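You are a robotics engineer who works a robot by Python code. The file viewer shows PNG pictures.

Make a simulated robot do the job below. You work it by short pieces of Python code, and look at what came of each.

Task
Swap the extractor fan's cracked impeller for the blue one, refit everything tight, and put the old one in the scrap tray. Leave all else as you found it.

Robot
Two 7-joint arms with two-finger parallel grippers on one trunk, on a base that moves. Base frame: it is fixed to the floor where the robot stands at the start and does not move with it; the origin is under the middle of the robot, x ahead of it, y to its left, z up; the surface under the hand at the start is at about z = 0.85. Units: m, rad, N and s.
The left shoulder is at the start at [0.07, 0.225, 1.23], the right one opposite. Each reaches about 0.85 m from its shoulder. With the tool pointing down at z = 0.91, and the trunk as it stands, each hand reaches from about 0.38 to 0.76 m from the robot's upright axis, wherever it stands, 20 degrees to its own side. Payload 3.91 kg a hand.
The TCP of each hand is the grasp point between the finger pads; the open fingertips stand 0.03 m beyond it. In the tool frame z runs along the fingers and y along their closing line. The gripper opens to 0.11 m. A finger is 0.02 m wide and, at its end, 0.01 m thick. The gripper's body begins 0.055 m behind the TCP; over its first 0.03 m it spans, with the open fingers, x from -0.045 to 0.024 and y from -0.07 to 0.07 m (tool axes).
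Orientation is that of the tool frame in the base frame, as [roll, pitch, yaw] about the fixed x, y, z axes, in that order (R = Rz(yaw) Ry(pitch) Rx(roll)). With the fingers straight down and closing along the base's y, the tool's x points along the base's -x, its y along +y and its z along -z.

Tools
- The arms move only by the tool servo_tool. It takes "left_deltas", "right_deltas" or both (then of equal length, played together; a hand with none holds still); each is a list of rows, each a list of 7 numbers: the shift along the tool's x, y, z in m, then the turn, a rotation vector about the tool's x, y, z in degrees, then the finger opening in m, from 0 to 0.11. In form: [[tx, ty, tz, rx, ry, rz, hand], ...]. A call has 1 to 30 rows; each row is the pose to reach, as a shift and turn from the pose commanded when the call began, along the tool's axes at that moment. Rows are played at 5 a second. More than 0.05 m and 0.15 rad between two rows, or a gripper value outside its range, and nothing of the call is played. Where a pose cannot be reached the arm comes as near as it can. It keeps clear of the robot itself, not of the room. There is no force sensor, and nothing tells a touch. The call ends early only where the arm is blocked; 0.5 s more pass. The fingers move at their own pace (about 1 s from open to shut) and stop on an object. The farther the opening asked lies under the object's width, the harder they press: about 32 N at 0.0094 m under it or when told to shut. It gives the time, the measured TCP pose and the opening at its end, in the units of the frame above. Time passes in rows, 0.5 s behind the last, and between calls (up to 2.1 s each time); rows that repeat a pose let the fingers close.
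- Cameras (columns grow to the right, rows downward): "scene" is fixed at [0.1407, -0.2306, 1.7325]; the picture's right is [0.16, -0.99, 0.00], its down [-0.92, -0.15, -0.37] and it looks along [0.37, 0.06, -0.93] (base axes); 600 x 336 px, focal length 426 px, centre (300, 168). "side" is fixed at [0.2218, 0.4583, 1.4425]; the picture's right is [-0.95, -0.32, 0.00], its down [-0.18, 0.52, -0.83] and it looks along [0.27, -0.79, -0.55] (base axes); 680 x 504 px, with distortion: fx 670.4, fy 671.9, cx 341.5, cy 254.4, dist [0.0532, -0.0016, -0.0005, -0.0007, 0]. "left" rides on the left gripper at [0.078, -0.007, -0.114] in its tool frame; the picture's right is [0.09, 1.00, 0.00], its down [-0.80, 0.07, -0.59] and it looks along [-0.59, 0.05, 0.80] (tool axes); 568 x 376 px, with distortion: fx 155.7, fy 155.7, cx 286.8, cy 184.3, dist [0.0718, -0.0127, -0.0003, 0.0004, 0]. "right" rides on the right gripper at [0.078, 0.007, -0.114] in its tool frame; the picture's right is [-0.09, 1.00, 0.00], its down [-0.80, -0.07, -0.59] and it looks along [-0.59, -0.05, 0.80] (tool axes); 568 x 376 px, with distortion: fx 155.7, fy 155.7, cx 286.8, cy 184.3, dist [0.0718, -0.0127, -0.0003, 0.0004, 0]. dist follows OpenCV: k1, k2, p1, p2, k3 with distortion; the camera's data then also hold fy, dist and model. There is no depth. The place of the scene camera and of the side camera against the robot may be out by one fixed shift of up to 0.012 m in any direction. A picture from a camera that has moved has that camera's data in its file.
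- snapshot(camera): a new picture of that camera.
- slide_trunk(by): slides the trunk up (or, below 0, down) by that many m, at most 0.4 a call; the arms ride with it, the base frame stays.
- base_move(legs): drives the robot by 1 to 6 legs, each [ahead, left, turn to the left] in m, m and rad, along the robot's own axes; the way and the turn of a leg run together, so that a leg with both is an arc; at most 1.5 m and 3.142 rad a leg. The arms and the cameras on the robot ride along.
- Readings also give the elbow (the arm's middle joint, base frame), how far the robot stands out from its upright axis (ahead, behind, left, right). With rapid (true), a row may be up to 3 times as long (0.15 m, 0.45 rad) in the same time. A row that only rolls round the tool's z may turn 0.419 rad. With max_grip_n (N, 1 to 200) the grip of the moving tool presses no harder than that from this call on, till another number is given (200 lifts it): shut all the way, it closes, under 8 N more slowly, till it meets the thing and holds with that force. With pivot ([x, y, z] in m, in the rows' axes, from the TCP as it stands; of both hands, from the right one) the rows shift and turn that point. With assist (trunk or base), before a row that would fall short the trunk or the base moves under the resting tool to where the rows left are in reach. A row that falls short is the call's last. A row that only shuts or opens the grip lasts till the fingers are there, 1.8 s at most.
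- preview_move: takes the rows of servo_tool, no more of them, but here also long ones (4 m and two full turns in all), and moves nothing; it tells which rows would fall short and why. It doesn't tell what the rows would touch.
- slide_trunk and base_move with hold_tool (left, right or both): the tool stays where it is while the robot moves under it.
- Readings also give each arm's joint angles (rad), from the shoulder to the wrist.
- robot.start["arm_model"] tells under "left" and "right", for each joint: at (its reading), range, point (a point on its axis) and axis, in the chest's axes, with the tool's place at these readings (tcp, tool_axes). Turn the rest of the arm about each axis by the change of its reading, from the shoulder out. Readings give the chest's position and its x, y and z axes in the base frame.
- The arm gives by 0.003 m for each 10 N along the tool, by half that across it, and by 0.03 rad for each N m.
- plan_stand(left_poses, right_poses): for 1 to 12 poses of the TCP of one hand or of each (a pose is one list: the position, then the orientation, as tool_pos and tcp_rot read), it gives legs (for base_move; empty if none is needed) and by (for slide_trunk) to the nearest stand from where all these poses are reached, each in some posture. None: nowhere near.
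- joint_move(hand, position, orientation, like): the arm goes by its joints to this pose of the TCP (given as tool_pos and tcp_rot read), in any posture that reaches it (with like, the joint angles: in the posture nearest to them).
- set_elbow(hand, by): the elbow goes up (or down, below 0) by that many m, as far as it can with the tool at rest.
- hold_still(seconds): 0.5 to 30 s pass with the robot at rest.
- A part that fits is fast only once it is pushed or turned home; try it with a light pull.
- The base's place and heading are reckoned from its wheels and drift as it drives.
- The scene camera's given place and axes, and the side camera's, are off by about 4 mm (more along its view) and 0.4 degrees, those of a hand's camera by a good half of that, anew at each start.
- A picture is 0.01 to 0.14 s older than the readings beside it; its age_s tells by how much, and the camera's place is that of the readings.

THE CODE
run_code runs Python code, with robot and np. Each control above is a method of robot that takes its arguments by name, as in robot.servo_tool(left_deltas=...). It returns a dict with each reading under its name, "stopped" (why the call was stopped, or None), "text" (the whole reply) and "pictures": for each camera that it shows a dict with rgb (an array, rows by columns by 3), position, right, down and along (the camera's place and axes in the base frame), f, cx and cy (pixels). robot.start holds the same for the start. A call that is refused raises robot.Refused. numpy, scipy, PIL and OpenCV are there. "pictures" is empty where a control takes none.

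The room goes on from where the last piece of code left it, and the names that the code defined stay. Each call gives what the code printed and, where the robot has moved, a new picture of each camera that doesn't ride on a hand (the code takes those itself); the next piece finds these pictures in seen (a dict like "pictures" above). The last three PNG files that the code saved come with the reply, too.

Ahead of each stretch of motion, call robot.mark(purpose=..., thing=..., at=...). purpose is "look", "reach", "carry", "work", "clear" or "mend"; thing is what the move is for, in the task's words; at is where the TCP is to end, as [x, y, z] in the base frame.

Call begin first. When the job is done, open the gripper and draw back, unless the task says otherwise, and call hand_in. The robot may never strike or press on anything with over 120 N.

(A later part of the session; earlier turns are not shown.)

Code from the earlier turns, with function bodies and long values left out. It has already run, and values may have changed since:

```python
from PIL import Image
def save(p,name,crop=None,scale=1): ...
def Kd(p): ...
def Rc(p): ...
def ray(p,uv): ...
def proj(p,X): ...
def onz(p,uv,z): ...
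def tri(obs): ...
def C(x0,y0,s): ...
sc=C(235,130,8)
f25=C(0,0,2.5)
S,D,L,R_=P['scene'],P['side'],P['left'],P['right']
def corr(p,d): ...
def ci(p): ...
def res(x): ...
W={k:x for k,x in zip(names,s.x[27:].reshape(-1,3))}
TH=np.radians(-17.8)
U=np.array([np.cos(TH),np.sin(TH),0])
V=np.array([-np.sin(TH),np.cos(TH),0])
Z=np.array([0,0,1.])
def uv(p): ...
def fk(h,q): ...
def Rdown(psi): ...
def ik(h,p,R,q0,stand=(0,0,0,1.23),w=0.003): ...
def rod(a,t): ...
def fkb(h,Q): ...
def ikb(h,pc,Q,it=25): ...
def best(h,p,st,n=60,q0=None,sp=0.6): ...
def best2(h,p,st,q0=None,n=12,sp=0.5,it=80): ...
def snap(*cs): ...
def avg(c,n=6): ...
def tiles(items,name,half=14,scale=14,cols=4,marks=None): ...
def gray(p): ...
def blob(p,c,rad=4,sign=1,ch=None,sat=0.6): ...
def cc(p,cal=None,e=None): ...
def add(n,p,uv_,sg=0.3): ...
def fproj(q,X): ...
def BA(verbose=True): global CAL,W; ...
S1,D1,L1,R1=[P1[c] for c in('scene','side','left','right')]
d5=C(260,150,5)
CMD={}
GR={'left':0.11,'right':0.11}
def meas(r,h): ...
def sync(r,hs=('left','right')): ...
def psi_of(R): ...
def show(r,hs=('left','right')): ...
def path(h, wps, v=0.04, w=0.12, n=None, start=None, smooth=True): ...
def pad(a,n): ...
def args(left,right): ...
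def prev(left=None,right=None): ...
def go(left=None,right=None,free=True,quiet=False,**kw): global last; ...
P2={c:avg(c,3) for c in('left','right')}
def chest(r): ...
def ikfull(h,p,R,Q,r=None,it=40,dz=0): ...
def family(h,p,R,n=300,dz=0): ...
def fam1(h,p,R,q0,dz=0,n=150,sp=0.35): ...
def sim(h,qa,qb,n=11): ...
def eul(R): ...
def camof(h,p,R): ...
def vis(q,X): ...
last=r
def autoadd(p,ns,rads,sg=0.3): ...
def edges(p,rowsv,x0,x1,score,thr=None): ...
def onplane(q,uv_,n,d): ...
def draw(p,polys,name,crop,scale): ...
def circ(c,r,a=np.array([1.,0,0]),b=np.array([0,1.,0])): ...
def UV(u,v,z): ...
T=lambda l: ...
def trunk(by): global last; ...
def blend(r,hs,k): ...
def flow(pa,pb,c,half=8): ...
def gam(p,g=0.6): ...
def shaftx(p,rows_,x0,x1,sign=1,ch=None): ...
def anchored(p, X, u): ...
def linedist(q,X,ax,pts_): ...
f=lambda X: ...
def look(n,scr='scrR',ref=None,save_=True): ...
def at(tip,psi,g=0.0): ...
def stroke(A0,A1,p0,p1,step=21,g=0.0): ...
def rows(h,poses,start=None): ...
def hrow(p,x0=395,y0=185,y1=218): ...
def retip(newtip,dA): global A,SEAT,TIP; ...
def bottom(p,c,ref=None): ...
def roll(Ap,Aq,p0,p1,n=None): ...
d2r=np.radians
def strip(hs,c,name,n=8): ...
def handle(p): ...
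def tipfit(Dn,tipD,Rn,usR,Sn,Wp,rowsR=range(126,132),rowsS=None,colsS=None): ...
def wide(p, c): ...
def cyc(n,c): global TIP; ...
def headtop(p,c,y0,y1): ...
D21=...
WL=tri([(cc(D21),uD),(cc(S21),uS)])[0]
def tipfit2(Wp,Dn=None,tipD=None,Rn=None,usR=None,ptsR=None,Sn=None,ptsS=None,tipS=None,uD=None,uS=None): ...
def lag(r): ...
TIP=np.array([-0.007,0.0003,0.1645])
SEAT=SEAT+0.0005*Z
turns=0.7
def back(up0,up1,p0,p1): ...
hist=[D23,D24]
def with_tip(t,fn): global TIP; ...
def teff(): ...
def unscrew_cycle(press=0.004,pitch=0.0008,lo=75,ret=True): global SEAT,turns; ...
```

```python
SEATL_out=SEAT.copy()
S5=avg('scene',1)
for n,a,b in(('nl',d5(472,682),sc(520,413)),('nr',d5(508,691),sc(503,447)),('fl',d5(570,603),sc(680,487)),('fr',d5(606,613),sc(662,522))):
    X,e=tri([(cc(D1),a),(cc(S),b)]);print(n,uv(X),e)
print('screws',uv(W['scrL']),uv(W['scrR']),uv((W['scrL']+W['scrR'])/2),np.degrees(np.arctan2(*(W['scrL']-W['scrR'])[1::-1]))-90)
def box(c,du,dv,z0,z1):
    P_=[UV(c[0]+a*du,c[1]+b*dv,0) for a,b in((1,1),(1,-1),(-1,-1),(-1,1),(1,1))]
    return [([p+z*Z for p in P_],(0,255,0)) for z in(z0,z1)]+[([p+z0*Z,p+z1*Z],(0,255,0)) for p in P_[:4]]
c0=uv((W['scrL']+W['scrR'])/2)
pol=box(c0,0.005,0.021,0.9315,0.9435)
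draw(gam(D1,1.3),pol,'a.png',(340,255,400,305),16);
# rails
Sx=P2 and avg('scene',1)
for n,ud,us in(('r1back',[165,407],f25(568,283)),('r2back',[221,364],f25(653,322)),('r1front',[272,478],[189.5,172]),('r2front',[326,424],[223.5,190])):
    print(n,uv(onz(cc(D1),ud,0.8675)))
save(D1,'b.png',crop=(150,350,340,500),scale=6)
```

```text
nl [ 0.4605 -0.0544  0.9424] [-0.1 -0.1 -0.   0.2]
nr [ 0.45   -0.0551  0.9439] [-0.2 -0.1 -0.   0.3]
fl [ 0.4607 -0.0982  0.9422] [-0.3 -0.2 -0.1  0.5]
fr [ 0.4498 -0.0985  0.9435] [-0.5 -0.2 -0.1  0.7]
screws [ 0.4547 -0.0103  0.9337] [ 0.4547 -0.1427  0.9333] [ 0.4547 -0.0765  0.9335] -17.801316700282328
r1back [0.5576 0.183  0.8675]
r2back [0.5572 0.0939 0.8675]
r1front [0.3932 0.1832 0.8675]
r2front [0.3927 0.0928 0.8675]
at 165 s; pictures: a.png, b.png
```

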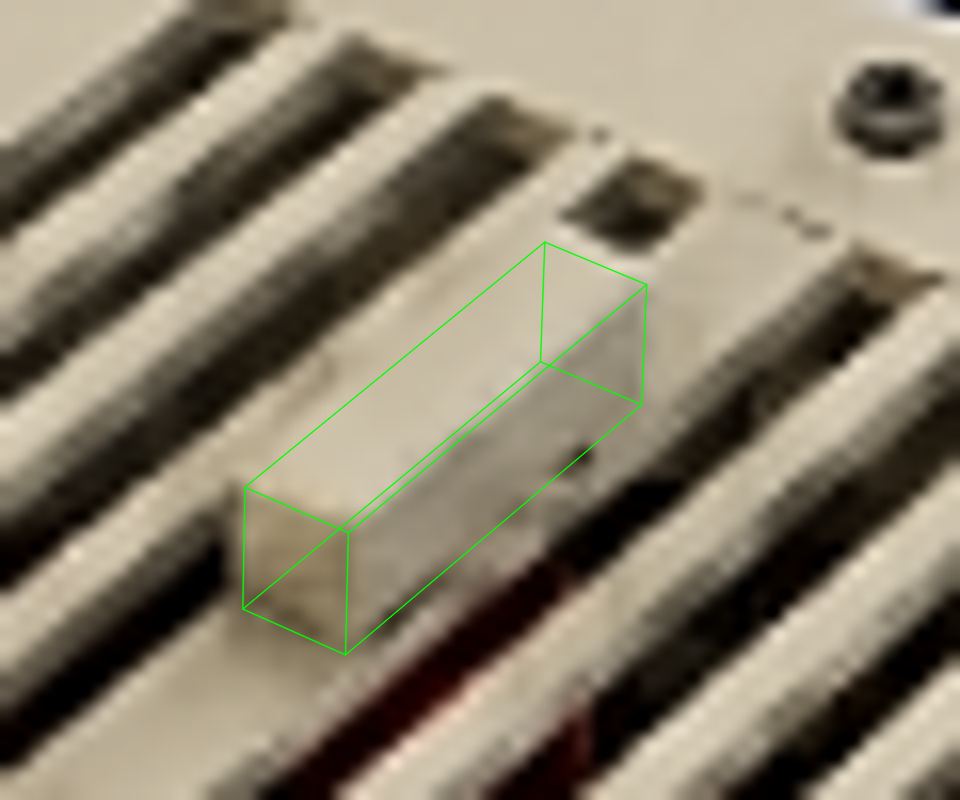

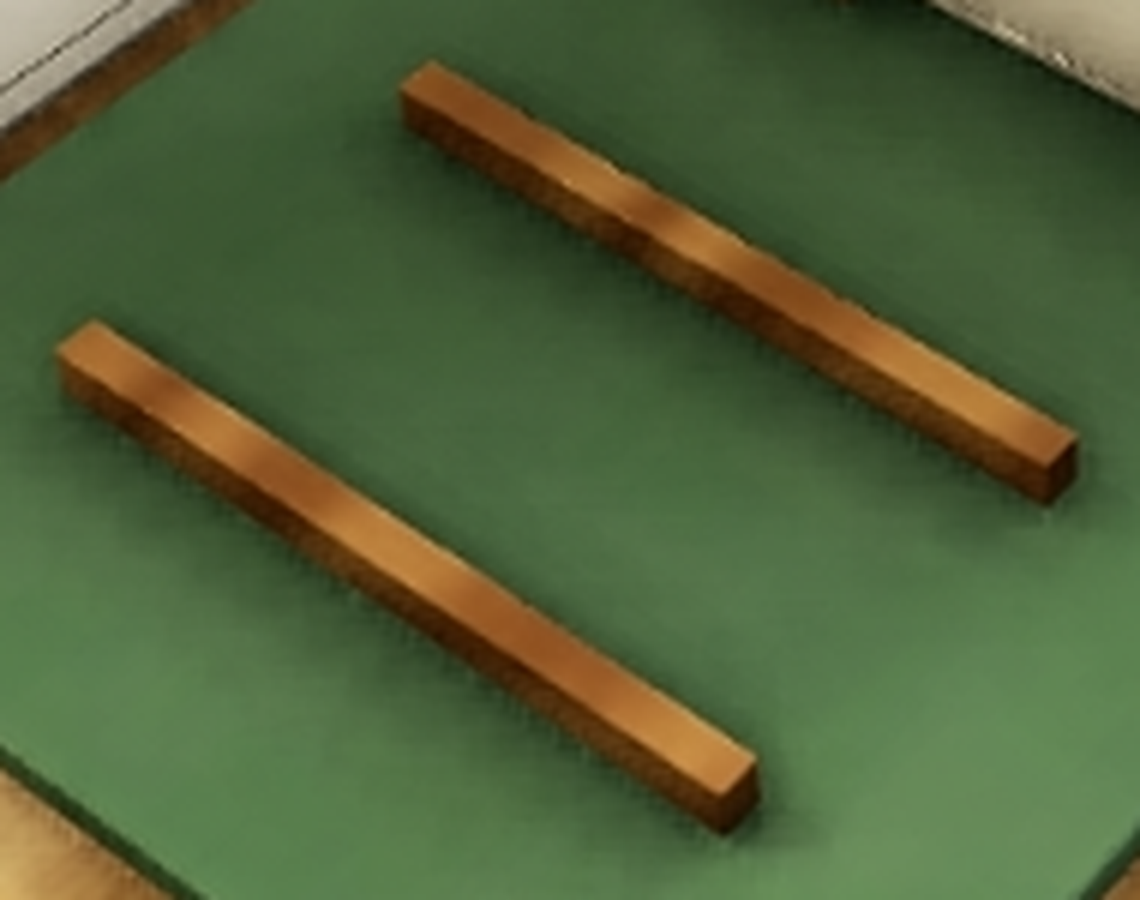

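```python
p0,R0=CMD['right'];hole=W['yhole']
hv=at(np.r_[hole[:2],0.934],TH)[0]
pr=path('right',[(p0+0.025*Z,None,None),(UV(0.50,-0.16,1.135),Rdown(d2r(35)),None),(hv-0.13*U+0.03*Z,Rdown(d2r(-8)),None),(hv-0.03*U+0.008*Z,Rdown(TH),None),(hv,None,None)],v=0.035,w=0.125)
HND=UV(0.4550,-0.0763,0.963)+[0.0003,0.0002,0]
PL=TH+np.pi/2
pl0=CMD['left']+(GR['left'],)
pl=[pl0]*7+path('left',[(HND+0.06*V+0.09*Z,Rdown(PL),0.035),(HND+0.04*Z,None,0.032)],v=0.03)
print(len(pr),len(pl));x=prev(left=pl,right=pr)
n=max(len(pl),len(pr));print([round(float(np.linalg.norm(a[0][:2]-b[0][:2])),2) for a,b in zip(pad(pl,n),pad(pr,n))])
```

```text
18 21
every row is in reach
[0.28, 0.3, 0.32, 0.35, 0.37, 0.4, 0.42, 0.43, 0.43, 0.43, 0.43, 0.43, 0.43, 0.43, 0.43, 0.43, 0.43, 0.42, 0.41, 0.4, 0.39]
at 165 s; pictures: scene, side
```

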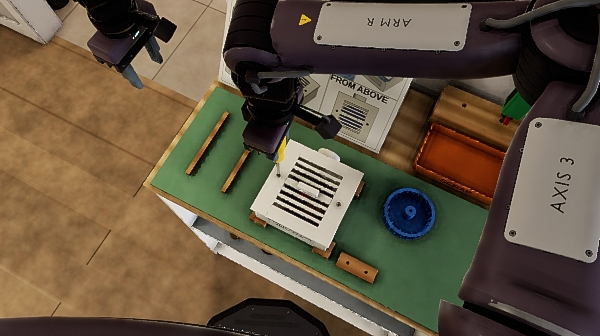

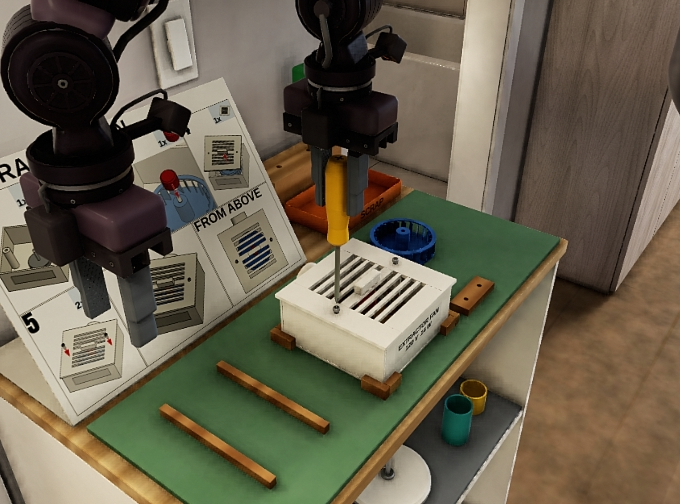

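```python
robot.mark(purpose='reach',thing='grille handle (left hand), screwdriver back over its rack (right hand)',at=[float(a) for a in HND])
go(left=pl,right=pr,free=False);blend(last,['left'],0.6)
L25=avg('left',5);D25=avg('side',4);R25=avg('right',4);S25=avg('scene',3)
pm,Rm=meas(last,'left');g=last['left_opening']/2
def fing(h,col=(255,0,255)):
    pm,Rm=meas(last,h);g=last[h+'_opening']/2
    return [([pm+Rm@np.array(x) for x in [[-.01,s*g,-.01],[-.01,s*g,.03],[.01,s*g,.03],[.01,s*g,-.01]]],col) for s in(1,-1)]
pol=box(uv(HND),0.005,0.022,0.9315,0.9435)+fing('left')+[([W['scrR']+0.004*Z],(255,0,0)),([WL+0.004*Z],(255,0,0))]
draw(gam(L25,1.5),pol,'a.png',(160,20,420,220),5);draw(D25,pol,'b.png',(250,100,470,360),5);
```

```text
left err mm [ 2.1 -1.2 -0.7] rot mrad [-3.  -2.8  9.5]
right err mm [ 4.  -0.3 -0.2] rot mrad [-0.9 -0.8  2.1]
left [ 0.4123 -0.2127  1.0023] psi 72.7 z [ 0.0028 -0.003  -1.    ] open 0.0332 q [ 1.6  -0.23 -2.12  1.33 -1.03  0.15 -1.96]
right [ 0.6634 -0.5175  1.0983] psi -17.7 z [ 0.0008 -0.0009 -1.    ] open 0.0306 q [ 1.63  0.5  -2.26  0.52 -1.25  0.59  2.09]
t 169.3 chest [-0.0031, -0.1538, 1.4112]
at 169 s; pictures: scene, side, a.png, b.png
```

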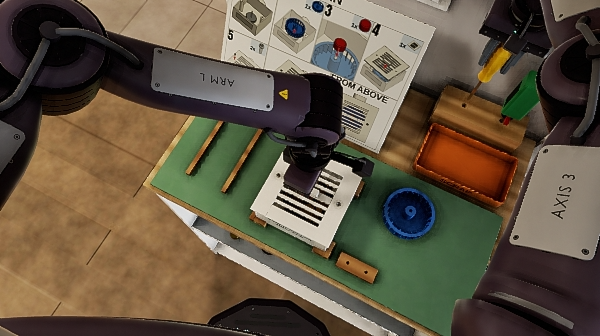

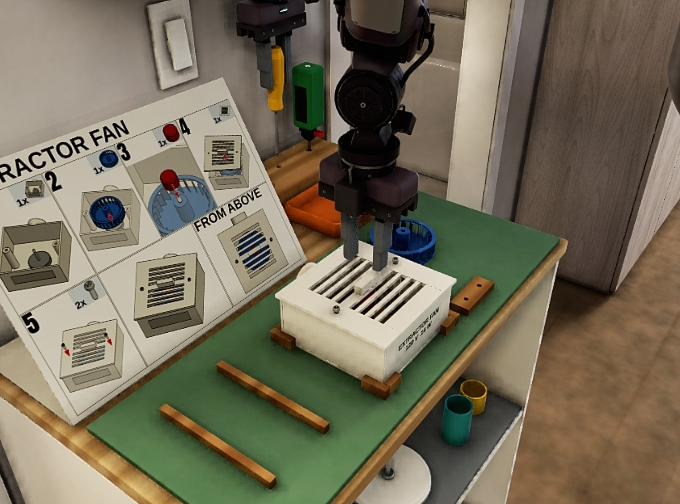

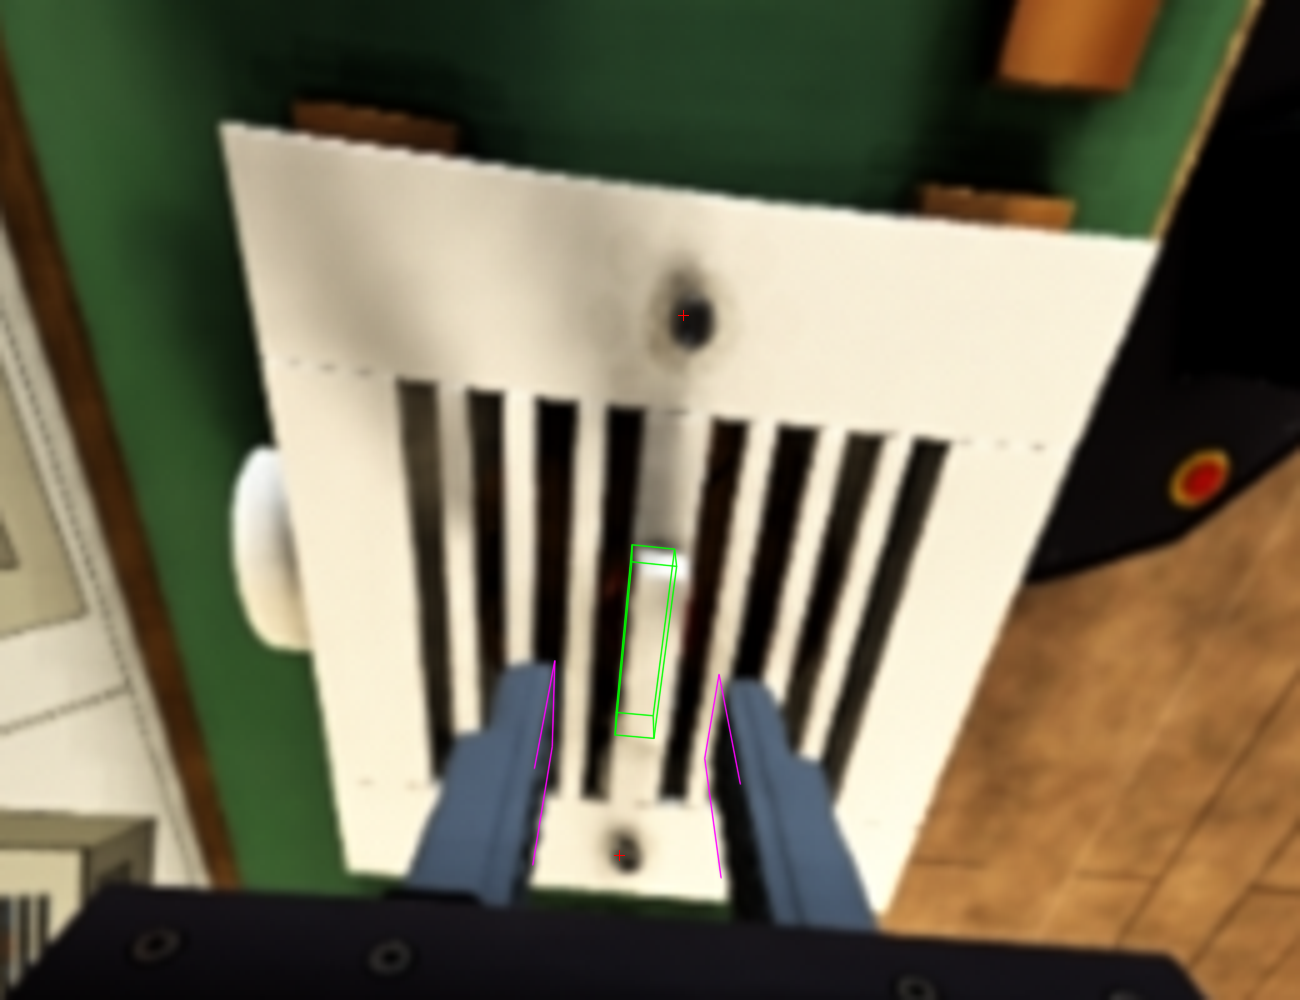

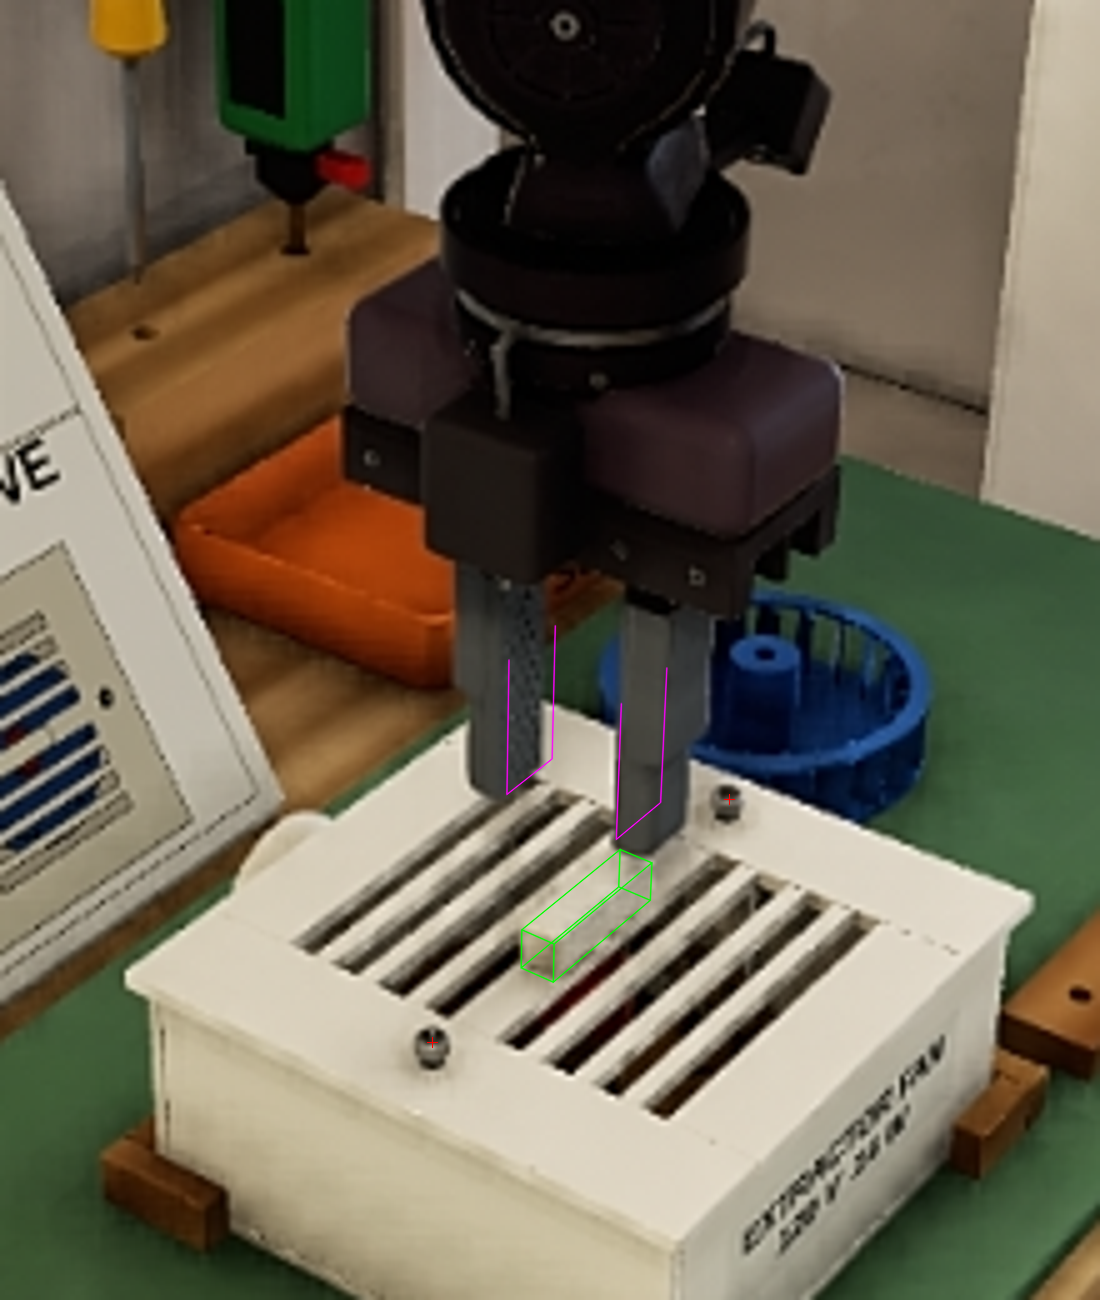

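```python
sync(last,['left'])
gl=HND-0.0005*U
go(left=path('left',[(gl+0.02*Z,Rdown(PL),0.028),(gl,None,0.022)],v=0.014),free=False)
L26=avg('left',3);D26=avg('side',4)
go(left=[(gl,Rdown(PL),0.0)],free=False)
L27=avg('left',4);D27=avg('side',4)
LIDGRASP=(CMD['left'],meas(last,'left'))
for n,c in dict(BL=(280,295),FL=(386,346),FR=(453,280),slots=(380,312)).items():print(n,flow(D25,D27,c))
draw(gam(L27,1.5),[],'a.png',(160,20,420,220),4);draw(D27,fing('left'),'b.png',(270,200,470,360),5);
```

```text
left err mm [1.  0.1 2.4] rot mrad [-0.5 -1.5 -2.5]
left [ 0.4107 -0.2113  0.9654] psi 72.1 z [ 0.0015 -0.0005 -1.    ] open 0.0233 q [ 1.48 -0.24 -2.13  1.23 -1.03  0.08 -2.05]
t 170.8 chest [-0.0038, -0.153, 1.4134]
left err mm [0.6 0.7 2.1] rot mrad [ 1.1  0.3 -2.5]
left [ 0.4103 -0.2107  0.9651] psi 72.1 z [-0.0003  0.0011 -1.    ] open 0.0113 q [ 1.48 -0.24 -2.13  1.23 -1.04  0.08 -2.05]
t 171.7 chest [-0.0041, -0.1533, 1.4134]
BL (array([ 0.01, -0.36], dtype=float32), 0.995)
FL (array([-0.31, -0.28], dtype=float32), 0.987)
FR (array([-0.14, -0.13], dtype=float32), 0.998)
slots (array([-0.12, -0.32], dtype=float32), 0.987)
at 172 s; pictures: scene, side, a.png, b.png
```

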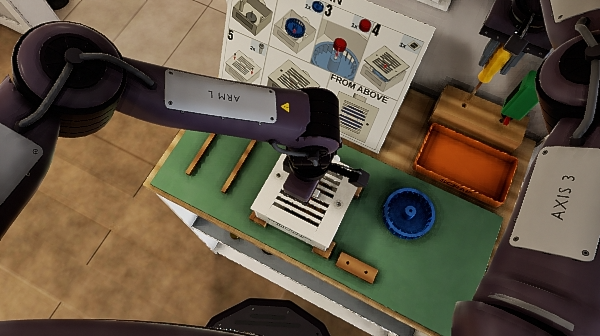

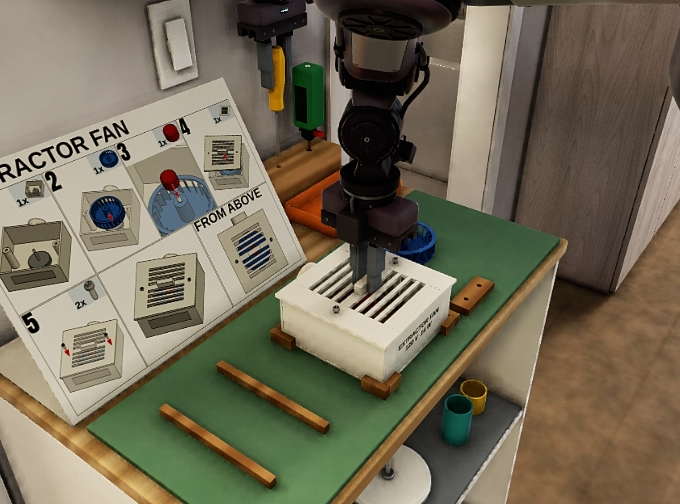

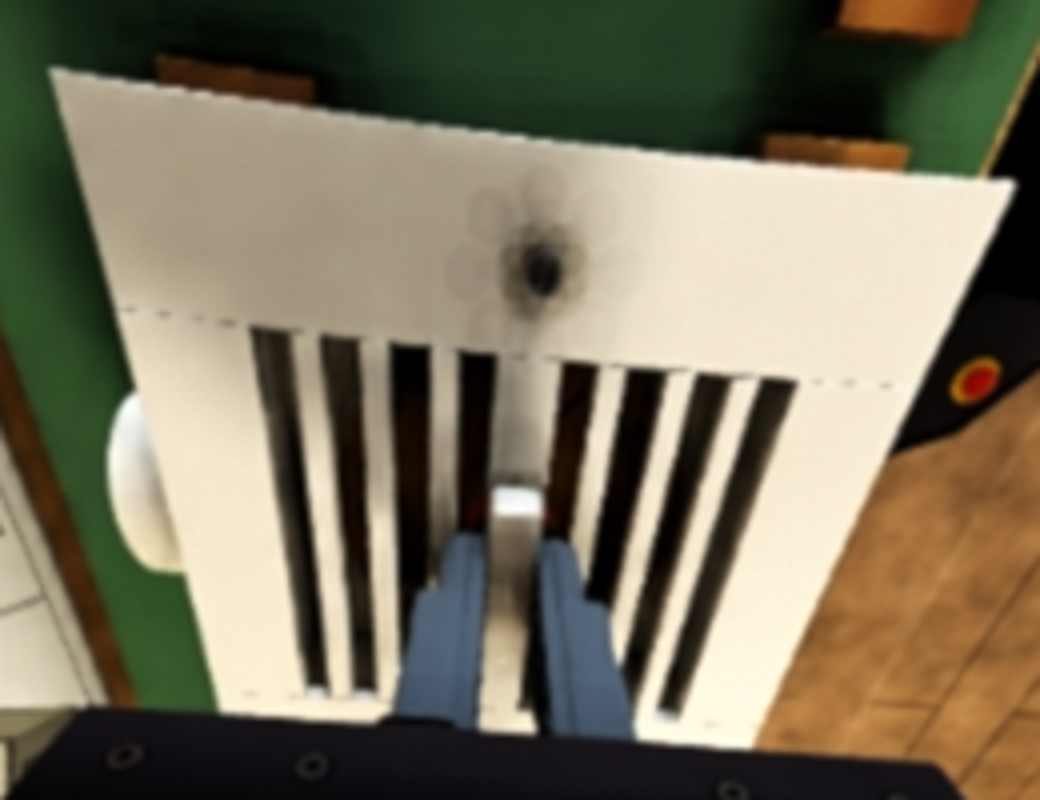

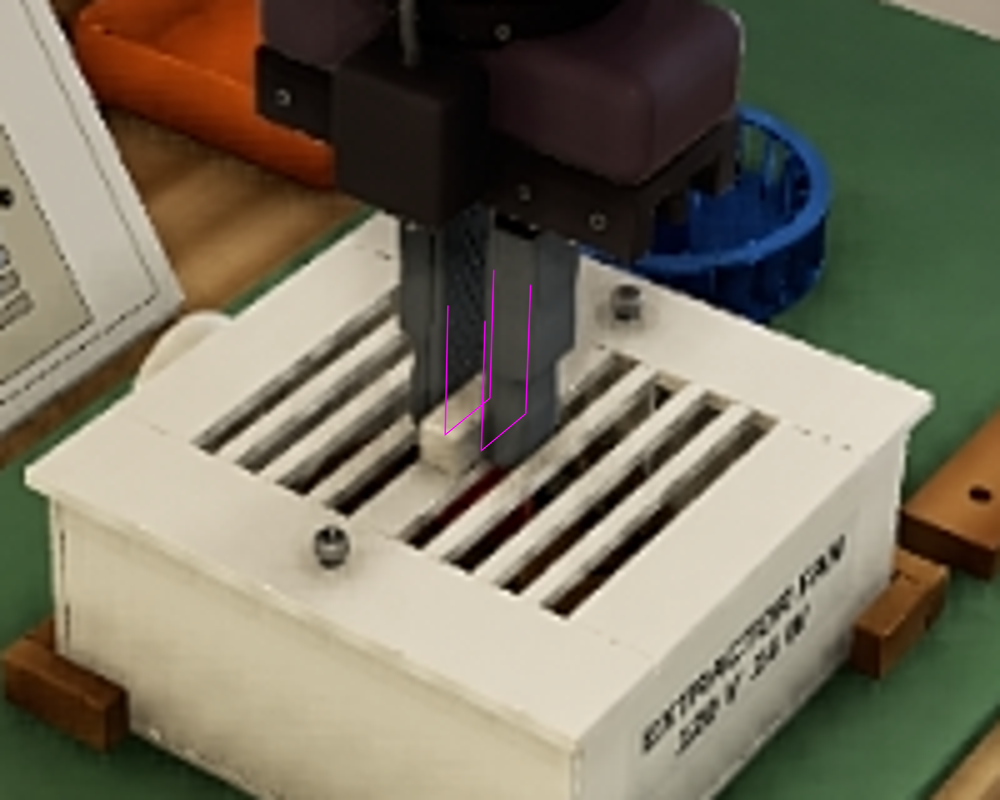

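```python
robot.mark(purpose='carry',thing='grille to the two rails',at=[float(a) for a in UV(0.475,0.138,0.905)])
go(left=[(gl+dz*Z,Rdown(PL),0.0) for dz in(0.0003,0.0015,0.004,0.0065,0.008)],free=False)
L28=avg('left',3);D28=avg('side',4)
for n,c in dict(BL=(280,295),FL=(386,346),FR=(453,280),slots=(380,312),hFL=(384,376),text=(420,340)).items():print(n,flow(D27,D28,c,6))
draw(gam(L28,1.5),[],'a.png',(160,20,420,220),4);draw(D28,[],'b.png',(260,220,470,400),6);
```

```text
left err mm [0.8 0.7 1.3] rot mrad [ 0.2  0.6 -2.5]
left [ 0.4105 -0.2107  0.9723] psi 72.1 z [-0.0006  0.0002 -1.    ] open 0.0113 q [ 1.49 -0.23 -2.11  1.25 -1.04  0.08 -2.04]
t 173.1 chest [-0.002, -0.1535, 1.4128]
BL (array([-0.64, -3.74], dtype=float32), 0.964)
FL (array([ 0.08, -4.3 ], dtype=float32), 0.667)
FR (array([-0.15, -3.73], dtype=float32), 0.99)
slots None
hFL (array([ 0.1 , -0.08], dtype=float32), 0.998)
text (array([-0.02, -0.03], dtype=float32), 0.997)
at 173 s; pictures: scene, side, a.png, b.png
```

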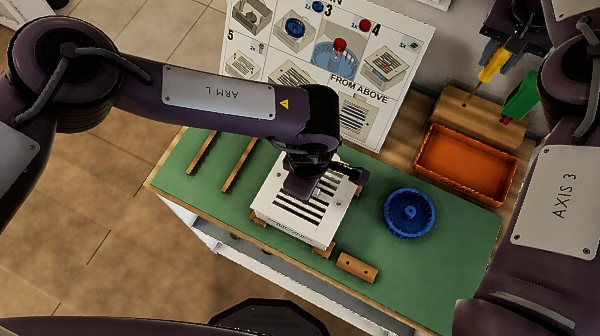

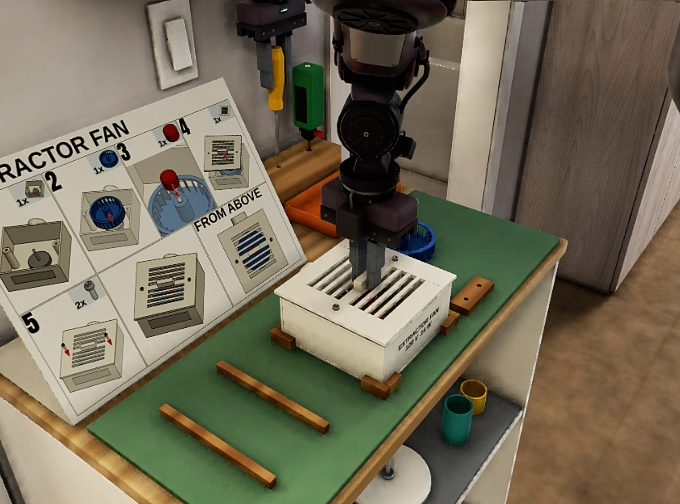

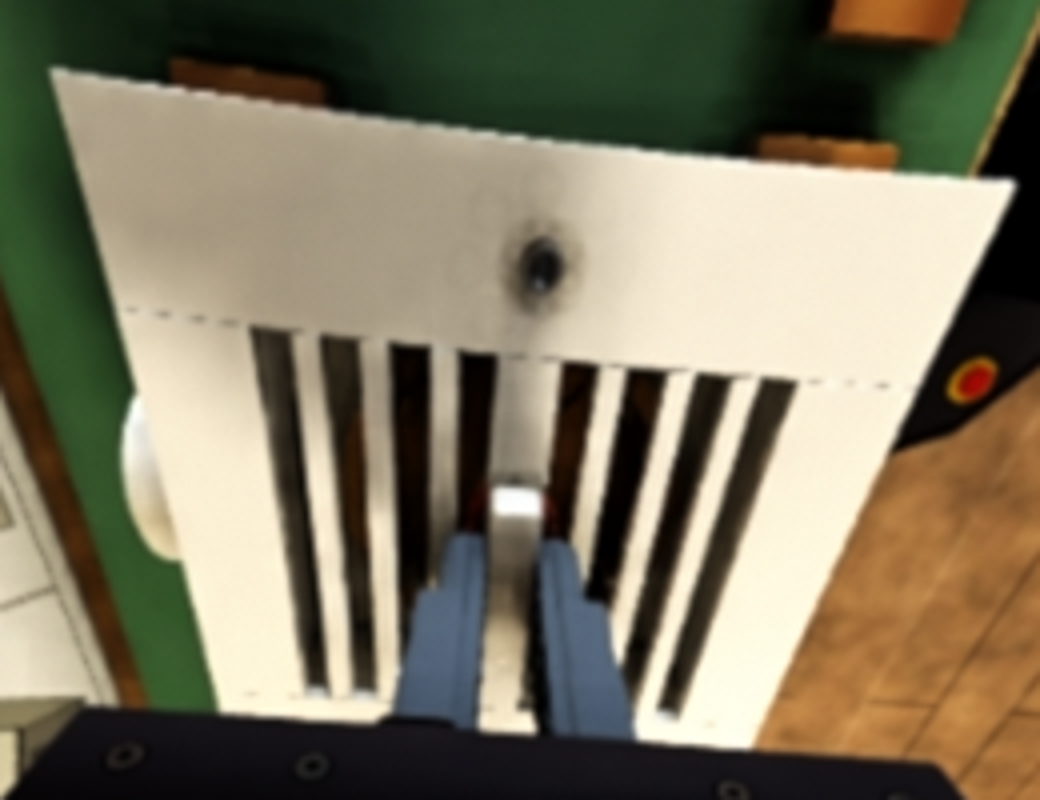

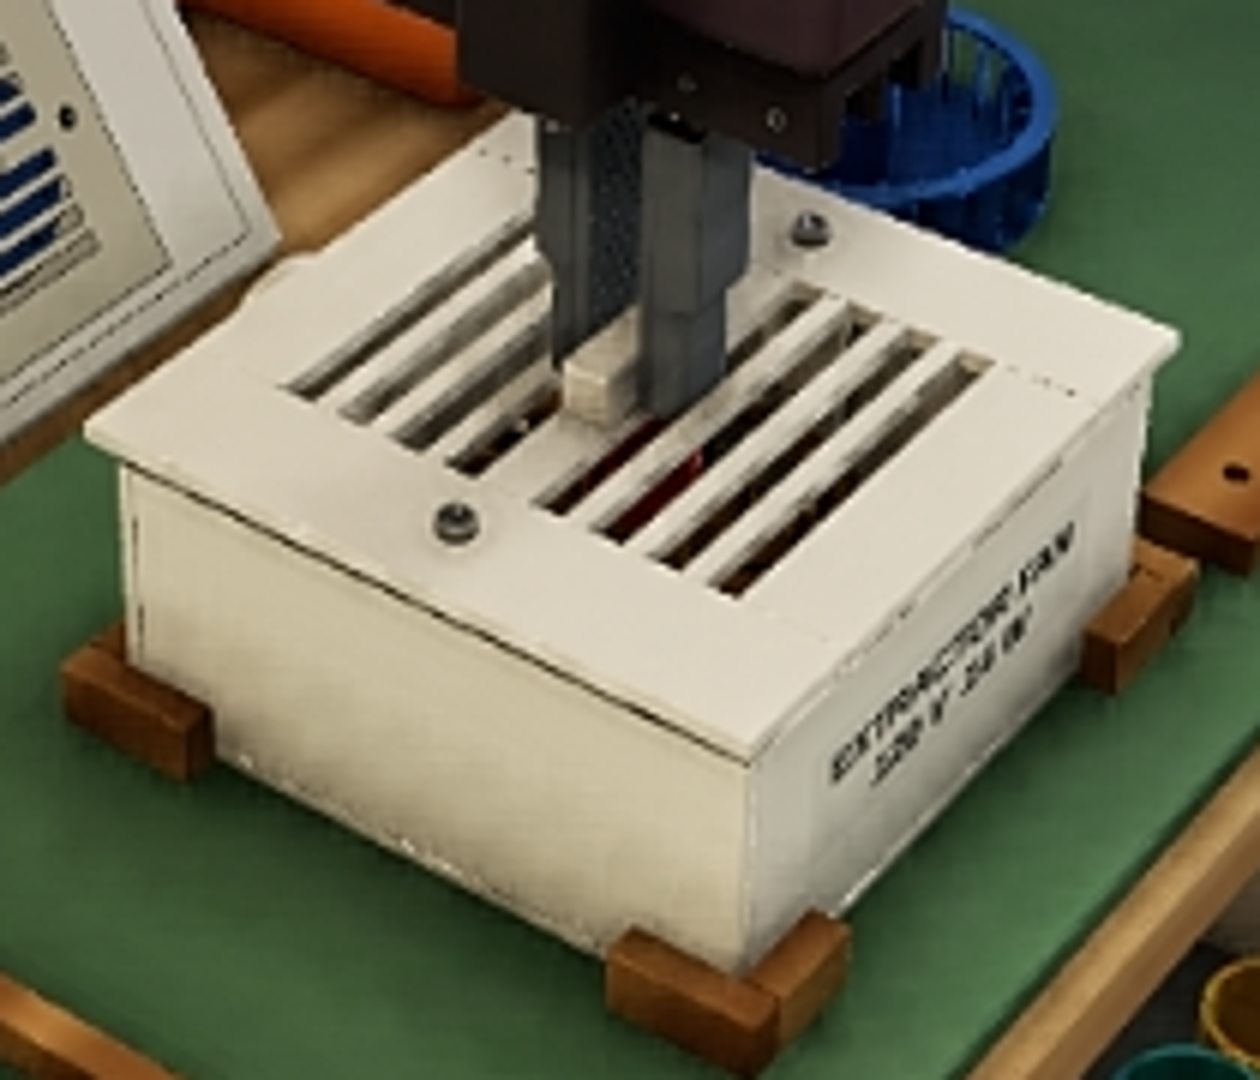

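```python
R28=avg('right',5);S28=avg('scene',4);D28=avg('side',6)
uD=blob(D28,[279,166.6],3.2,ch=0);uS=blob(S28,[464.2,105.2],3,ch=0);uR=blob(R28,fproj(cc(R28),W['yhole']),3.2,ch=0);print(uD,uS,uR)
WH,e=tri([(cc(D28),uD),(cc(S28),uS)]);print(WH,e,W['yhole'])
a=np.hstack([draw(gam(D28,.7),[],None,(266,145,290,175),20),draw(gam(S28,.7),[],None,(455,85,479,115),20),draw(gam(R28,.7),[],None,(274,112,298,142),20)]);Image.fromarray(a).save('a.png')
print(shaftx(R28,range(126,136),281,292,ch=0).T)
```

```text
[278.3347 166.2834] [464.0482 105.3348] [286.8108 123.6798]
[ 0.6666 -0.5177  0.918 ] [ 0.3  0.2  0.  -0.4] [ 0.6661 -0.5191  0.9168]
[[126.5    127.5    128.5    129.5    130.5    131.5    132.5    133.5    134.5    135.5   ]
 [286.7941 286.7545 286.6659 286.6462 286.5985 286.4775 286.5082 286.5789 286.7348 286.8093]]
at 173 s; pictures: a.png
```

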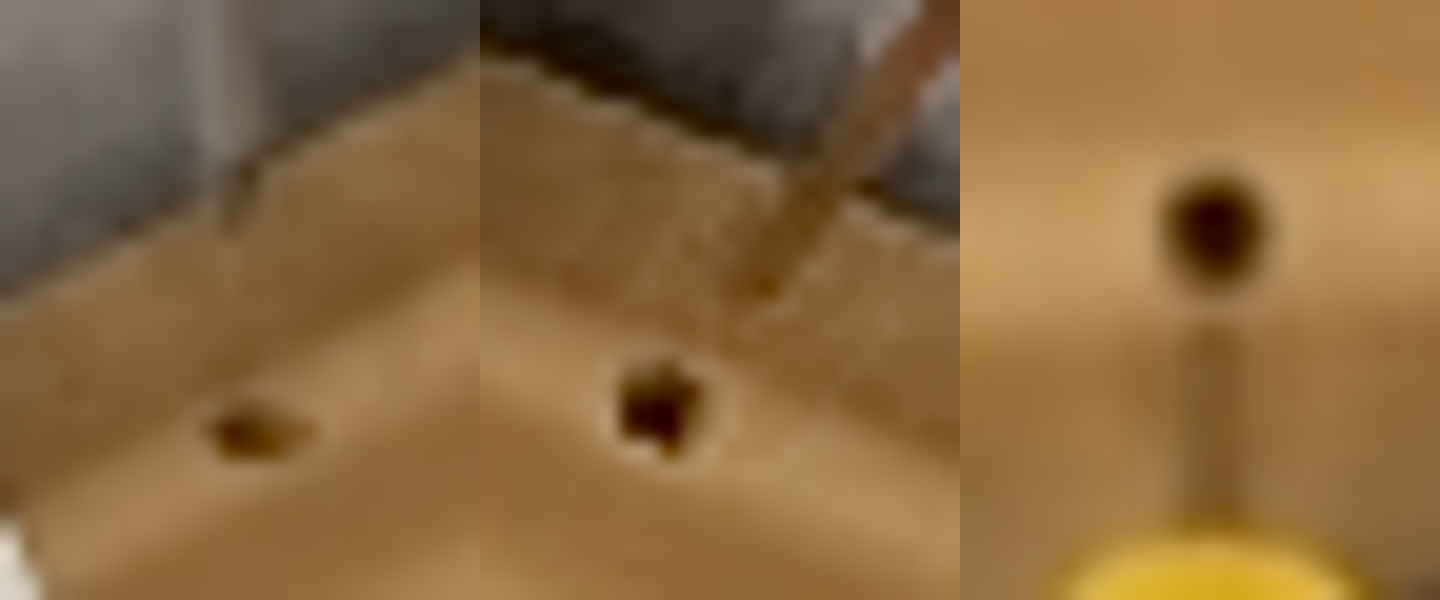

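```python
WH=W['yhole'].copy()
X=tipfit2(WH,D28,[277.5,157.0],R28,[286.75,123.5],[[286.7,128.5]],S28,[[470.9,95.0]],None,uD=[278.6,166.6],uS=[464.05,105.4])
qR_=anchored(R28,WH,[286.75,123.5]);print('hand cam only',(onz(qR_,[286.7,128.4],X[2])-WH)*1000)
```

```text
[-0.2  0.   0.9 -1.6] [ 0.6675 -0.5195  0.9349] rel mm [ 1.35 -0.43 18.06]
in tool (meas) [-0.005   0.0004  0.1625] (cmd) [-0.0084  0.0003  0.1636] tip px [286.8648 127.4075]
hand cam only [ 2.7666 -1.3342 18.057 ]
at 173 s; pictures: none, as the robot has not moved
```

```python
p0,R0=CMD['right'];pa=p0-0.002*U
pr=path('right',[(pa-0.008*Z,None,None),(pa-0.030*Z,None,None)],v=0.005)
RAIL=UV(0.475,0.138,0.912)
pl=path('left',[(gl+0.035*Z,None,None),(gl+0.04*Z+0.03*V,None,None),(gl+0.04*Z+0.17*V+0.015*U,None,None),(RAIL+0.06*Z,None,None),(RAIL+0.012*Z,None,None)],v=0.022)
print(len(pl),len(pr));x=prev(left=pl,right=pr)
x2=prev(right=path('right',[(pa-0.081*Z,None,None)],v=0.008))
if 'every row' in x['text']:
    go(left=pl,right=pr,free=False)
    D29=avg('side',4);R29=avg('right',3);L29=avg('left',3)
    draw(D29,[],'a.png',(100,280,400,504),4)
    a=np.hstack([draw(gam(D29,.7),[],None,(266,145,290,175),20),draw(gam(R29,.7),[],None,(274,112,298,142),20)]);Image.fromarray(a).save('b.png')
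```

```text
16 8
every row is in reach
every row is in reach
left err mm [ 2.9 -0.1  0.1] rot mrad [ 0.2  0.6 -2.5]
right err mm [ 4.6  0.3 -0.3] rot mrad [-0.6  0.2  2.1]
left [ 0.4973 -0.0139  0.9241] psi 72.1 z [-0.0006  0.0002 -1.    ] open 0.0113 q [ 1.47  0.14 -2.28  1.18 -0.86  0.16 -2.43]
right [ 0.662  -0.5163  1.0682] psi -17.7 z [-0.0002 -0.0006 -1.    ] open 0.0306 q [ 1.56  0.47 -2.26  0.45 -1.2   0.61  2.1 ]
t 176.8 chest [-0.0027, -0.1521, 1.4117]
at 177 s; pictures: scene, side, a.png, b.png
```

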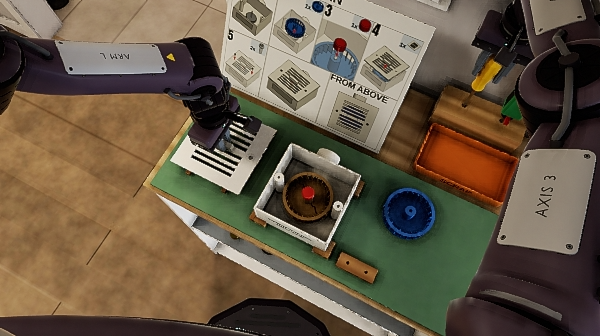

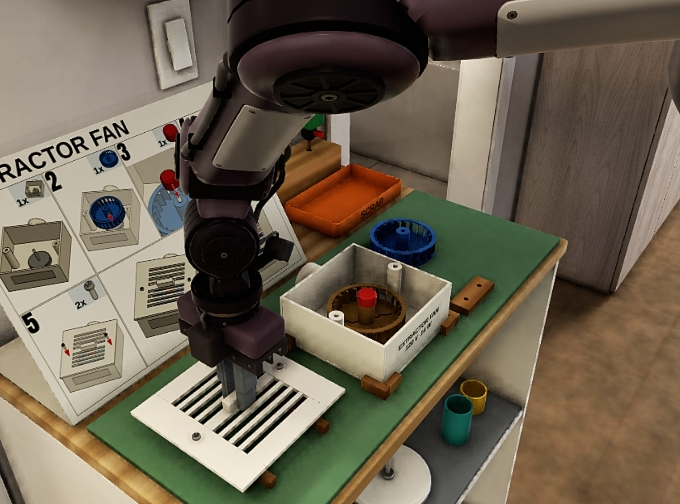

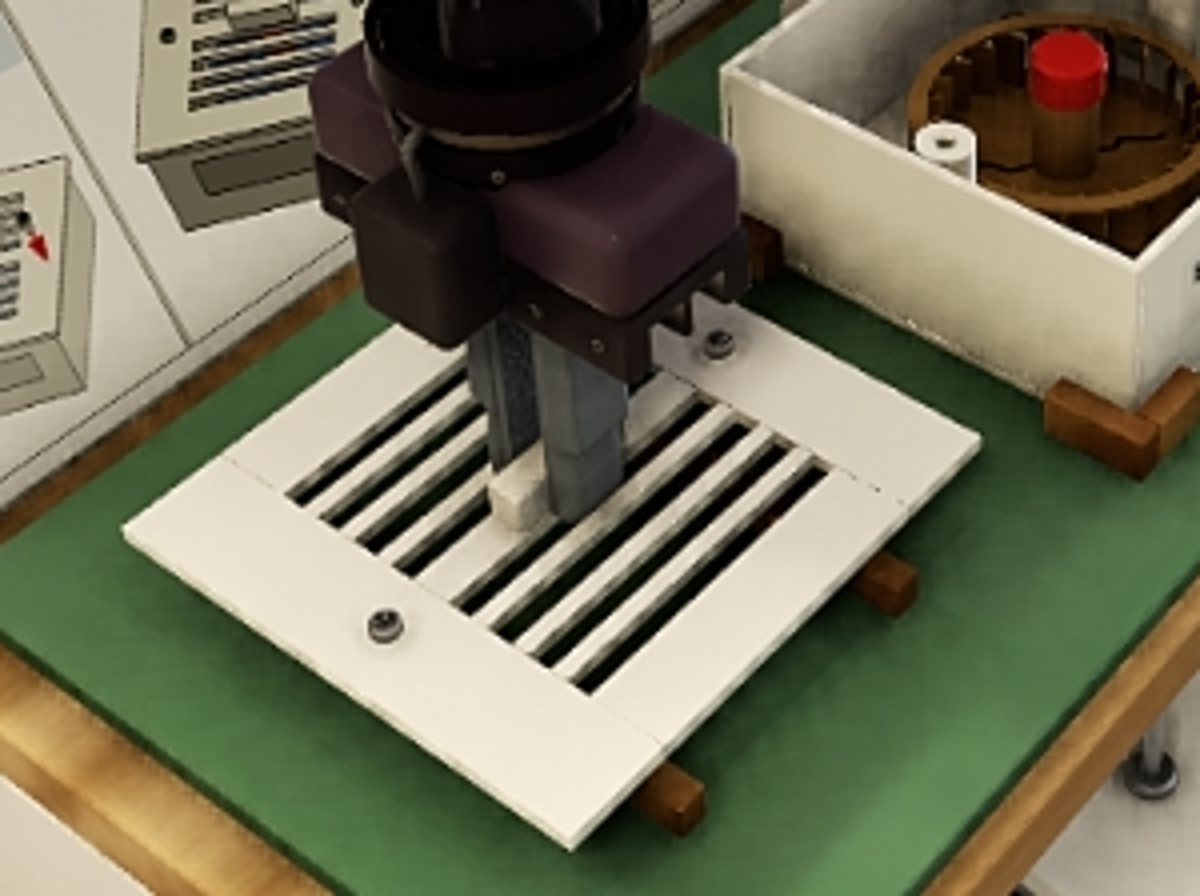

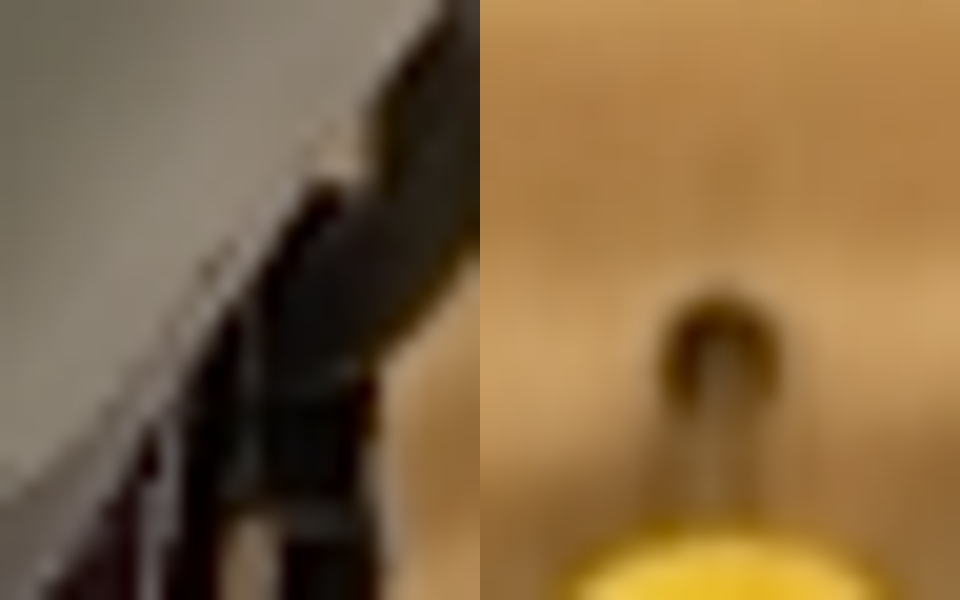

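```python
p0,R0=CMD['right'];pb=p0-0.050*Z+0.001*U
pr=path('right',[(pb,None,None)],v=0.009)
pl=path('left',[(RAIL-0.002*Z,None,None)],n=len(pr))
go(left=pl,right=pr,free=False)
D30=avg('side',4);R30=avg('right',3);L30=avg('left',3);S30=avg('scene',4)
draw(D30,[],'a.png',(100,280,400,504),4)
print(handle(R30),handle(R28))
a=np.hstack([draw(gam(D30,.8),[],None,(270,235,470,400),5)]);Image.fromarray(a).save('b.png')
draw(gam(S30,.8),[],'c.png',(245,135,375,260),8);
```

```text
left err mm [0.7 0.2 2.4] rot mrad [-0.5 -1.5 -2.5]
right err mm [ 2.8 -0.   0. ] rot mrad [ 1.5 -0.5  2.1]
left [ 0.4951 -0.0136  0.9124] psi 72.1 z [ 0.0015 -0.0005 -1.    ] open 0.0113 q [ 1.44  0.12 -2.29  1.14 -0.84  0.16 -2.44]
right [ 0.6612 -0.5169  1.0185] psi -17.7 z [ 0.0005  0.0015 -1.    ] open 0.0306 q [ 1.41  0.38 -2.4   0.29 -1.05  0.76  2.18]
t 178.8 chest [-0.0038, -0.1514, 1.4136]
code51:13: RuntimeWarning: divide by zero encountered in scalar divide
  xs.append(268.5+(a+(t-l[a])/(l[a+1]-l[a])+b-(t-l[b])/(l[b-1]-l[b]))/2)
[312.3108 137.7251] [283.118  139.8872]
at 179 s; pictures: scene, side, a.png, b.png, c.png
```

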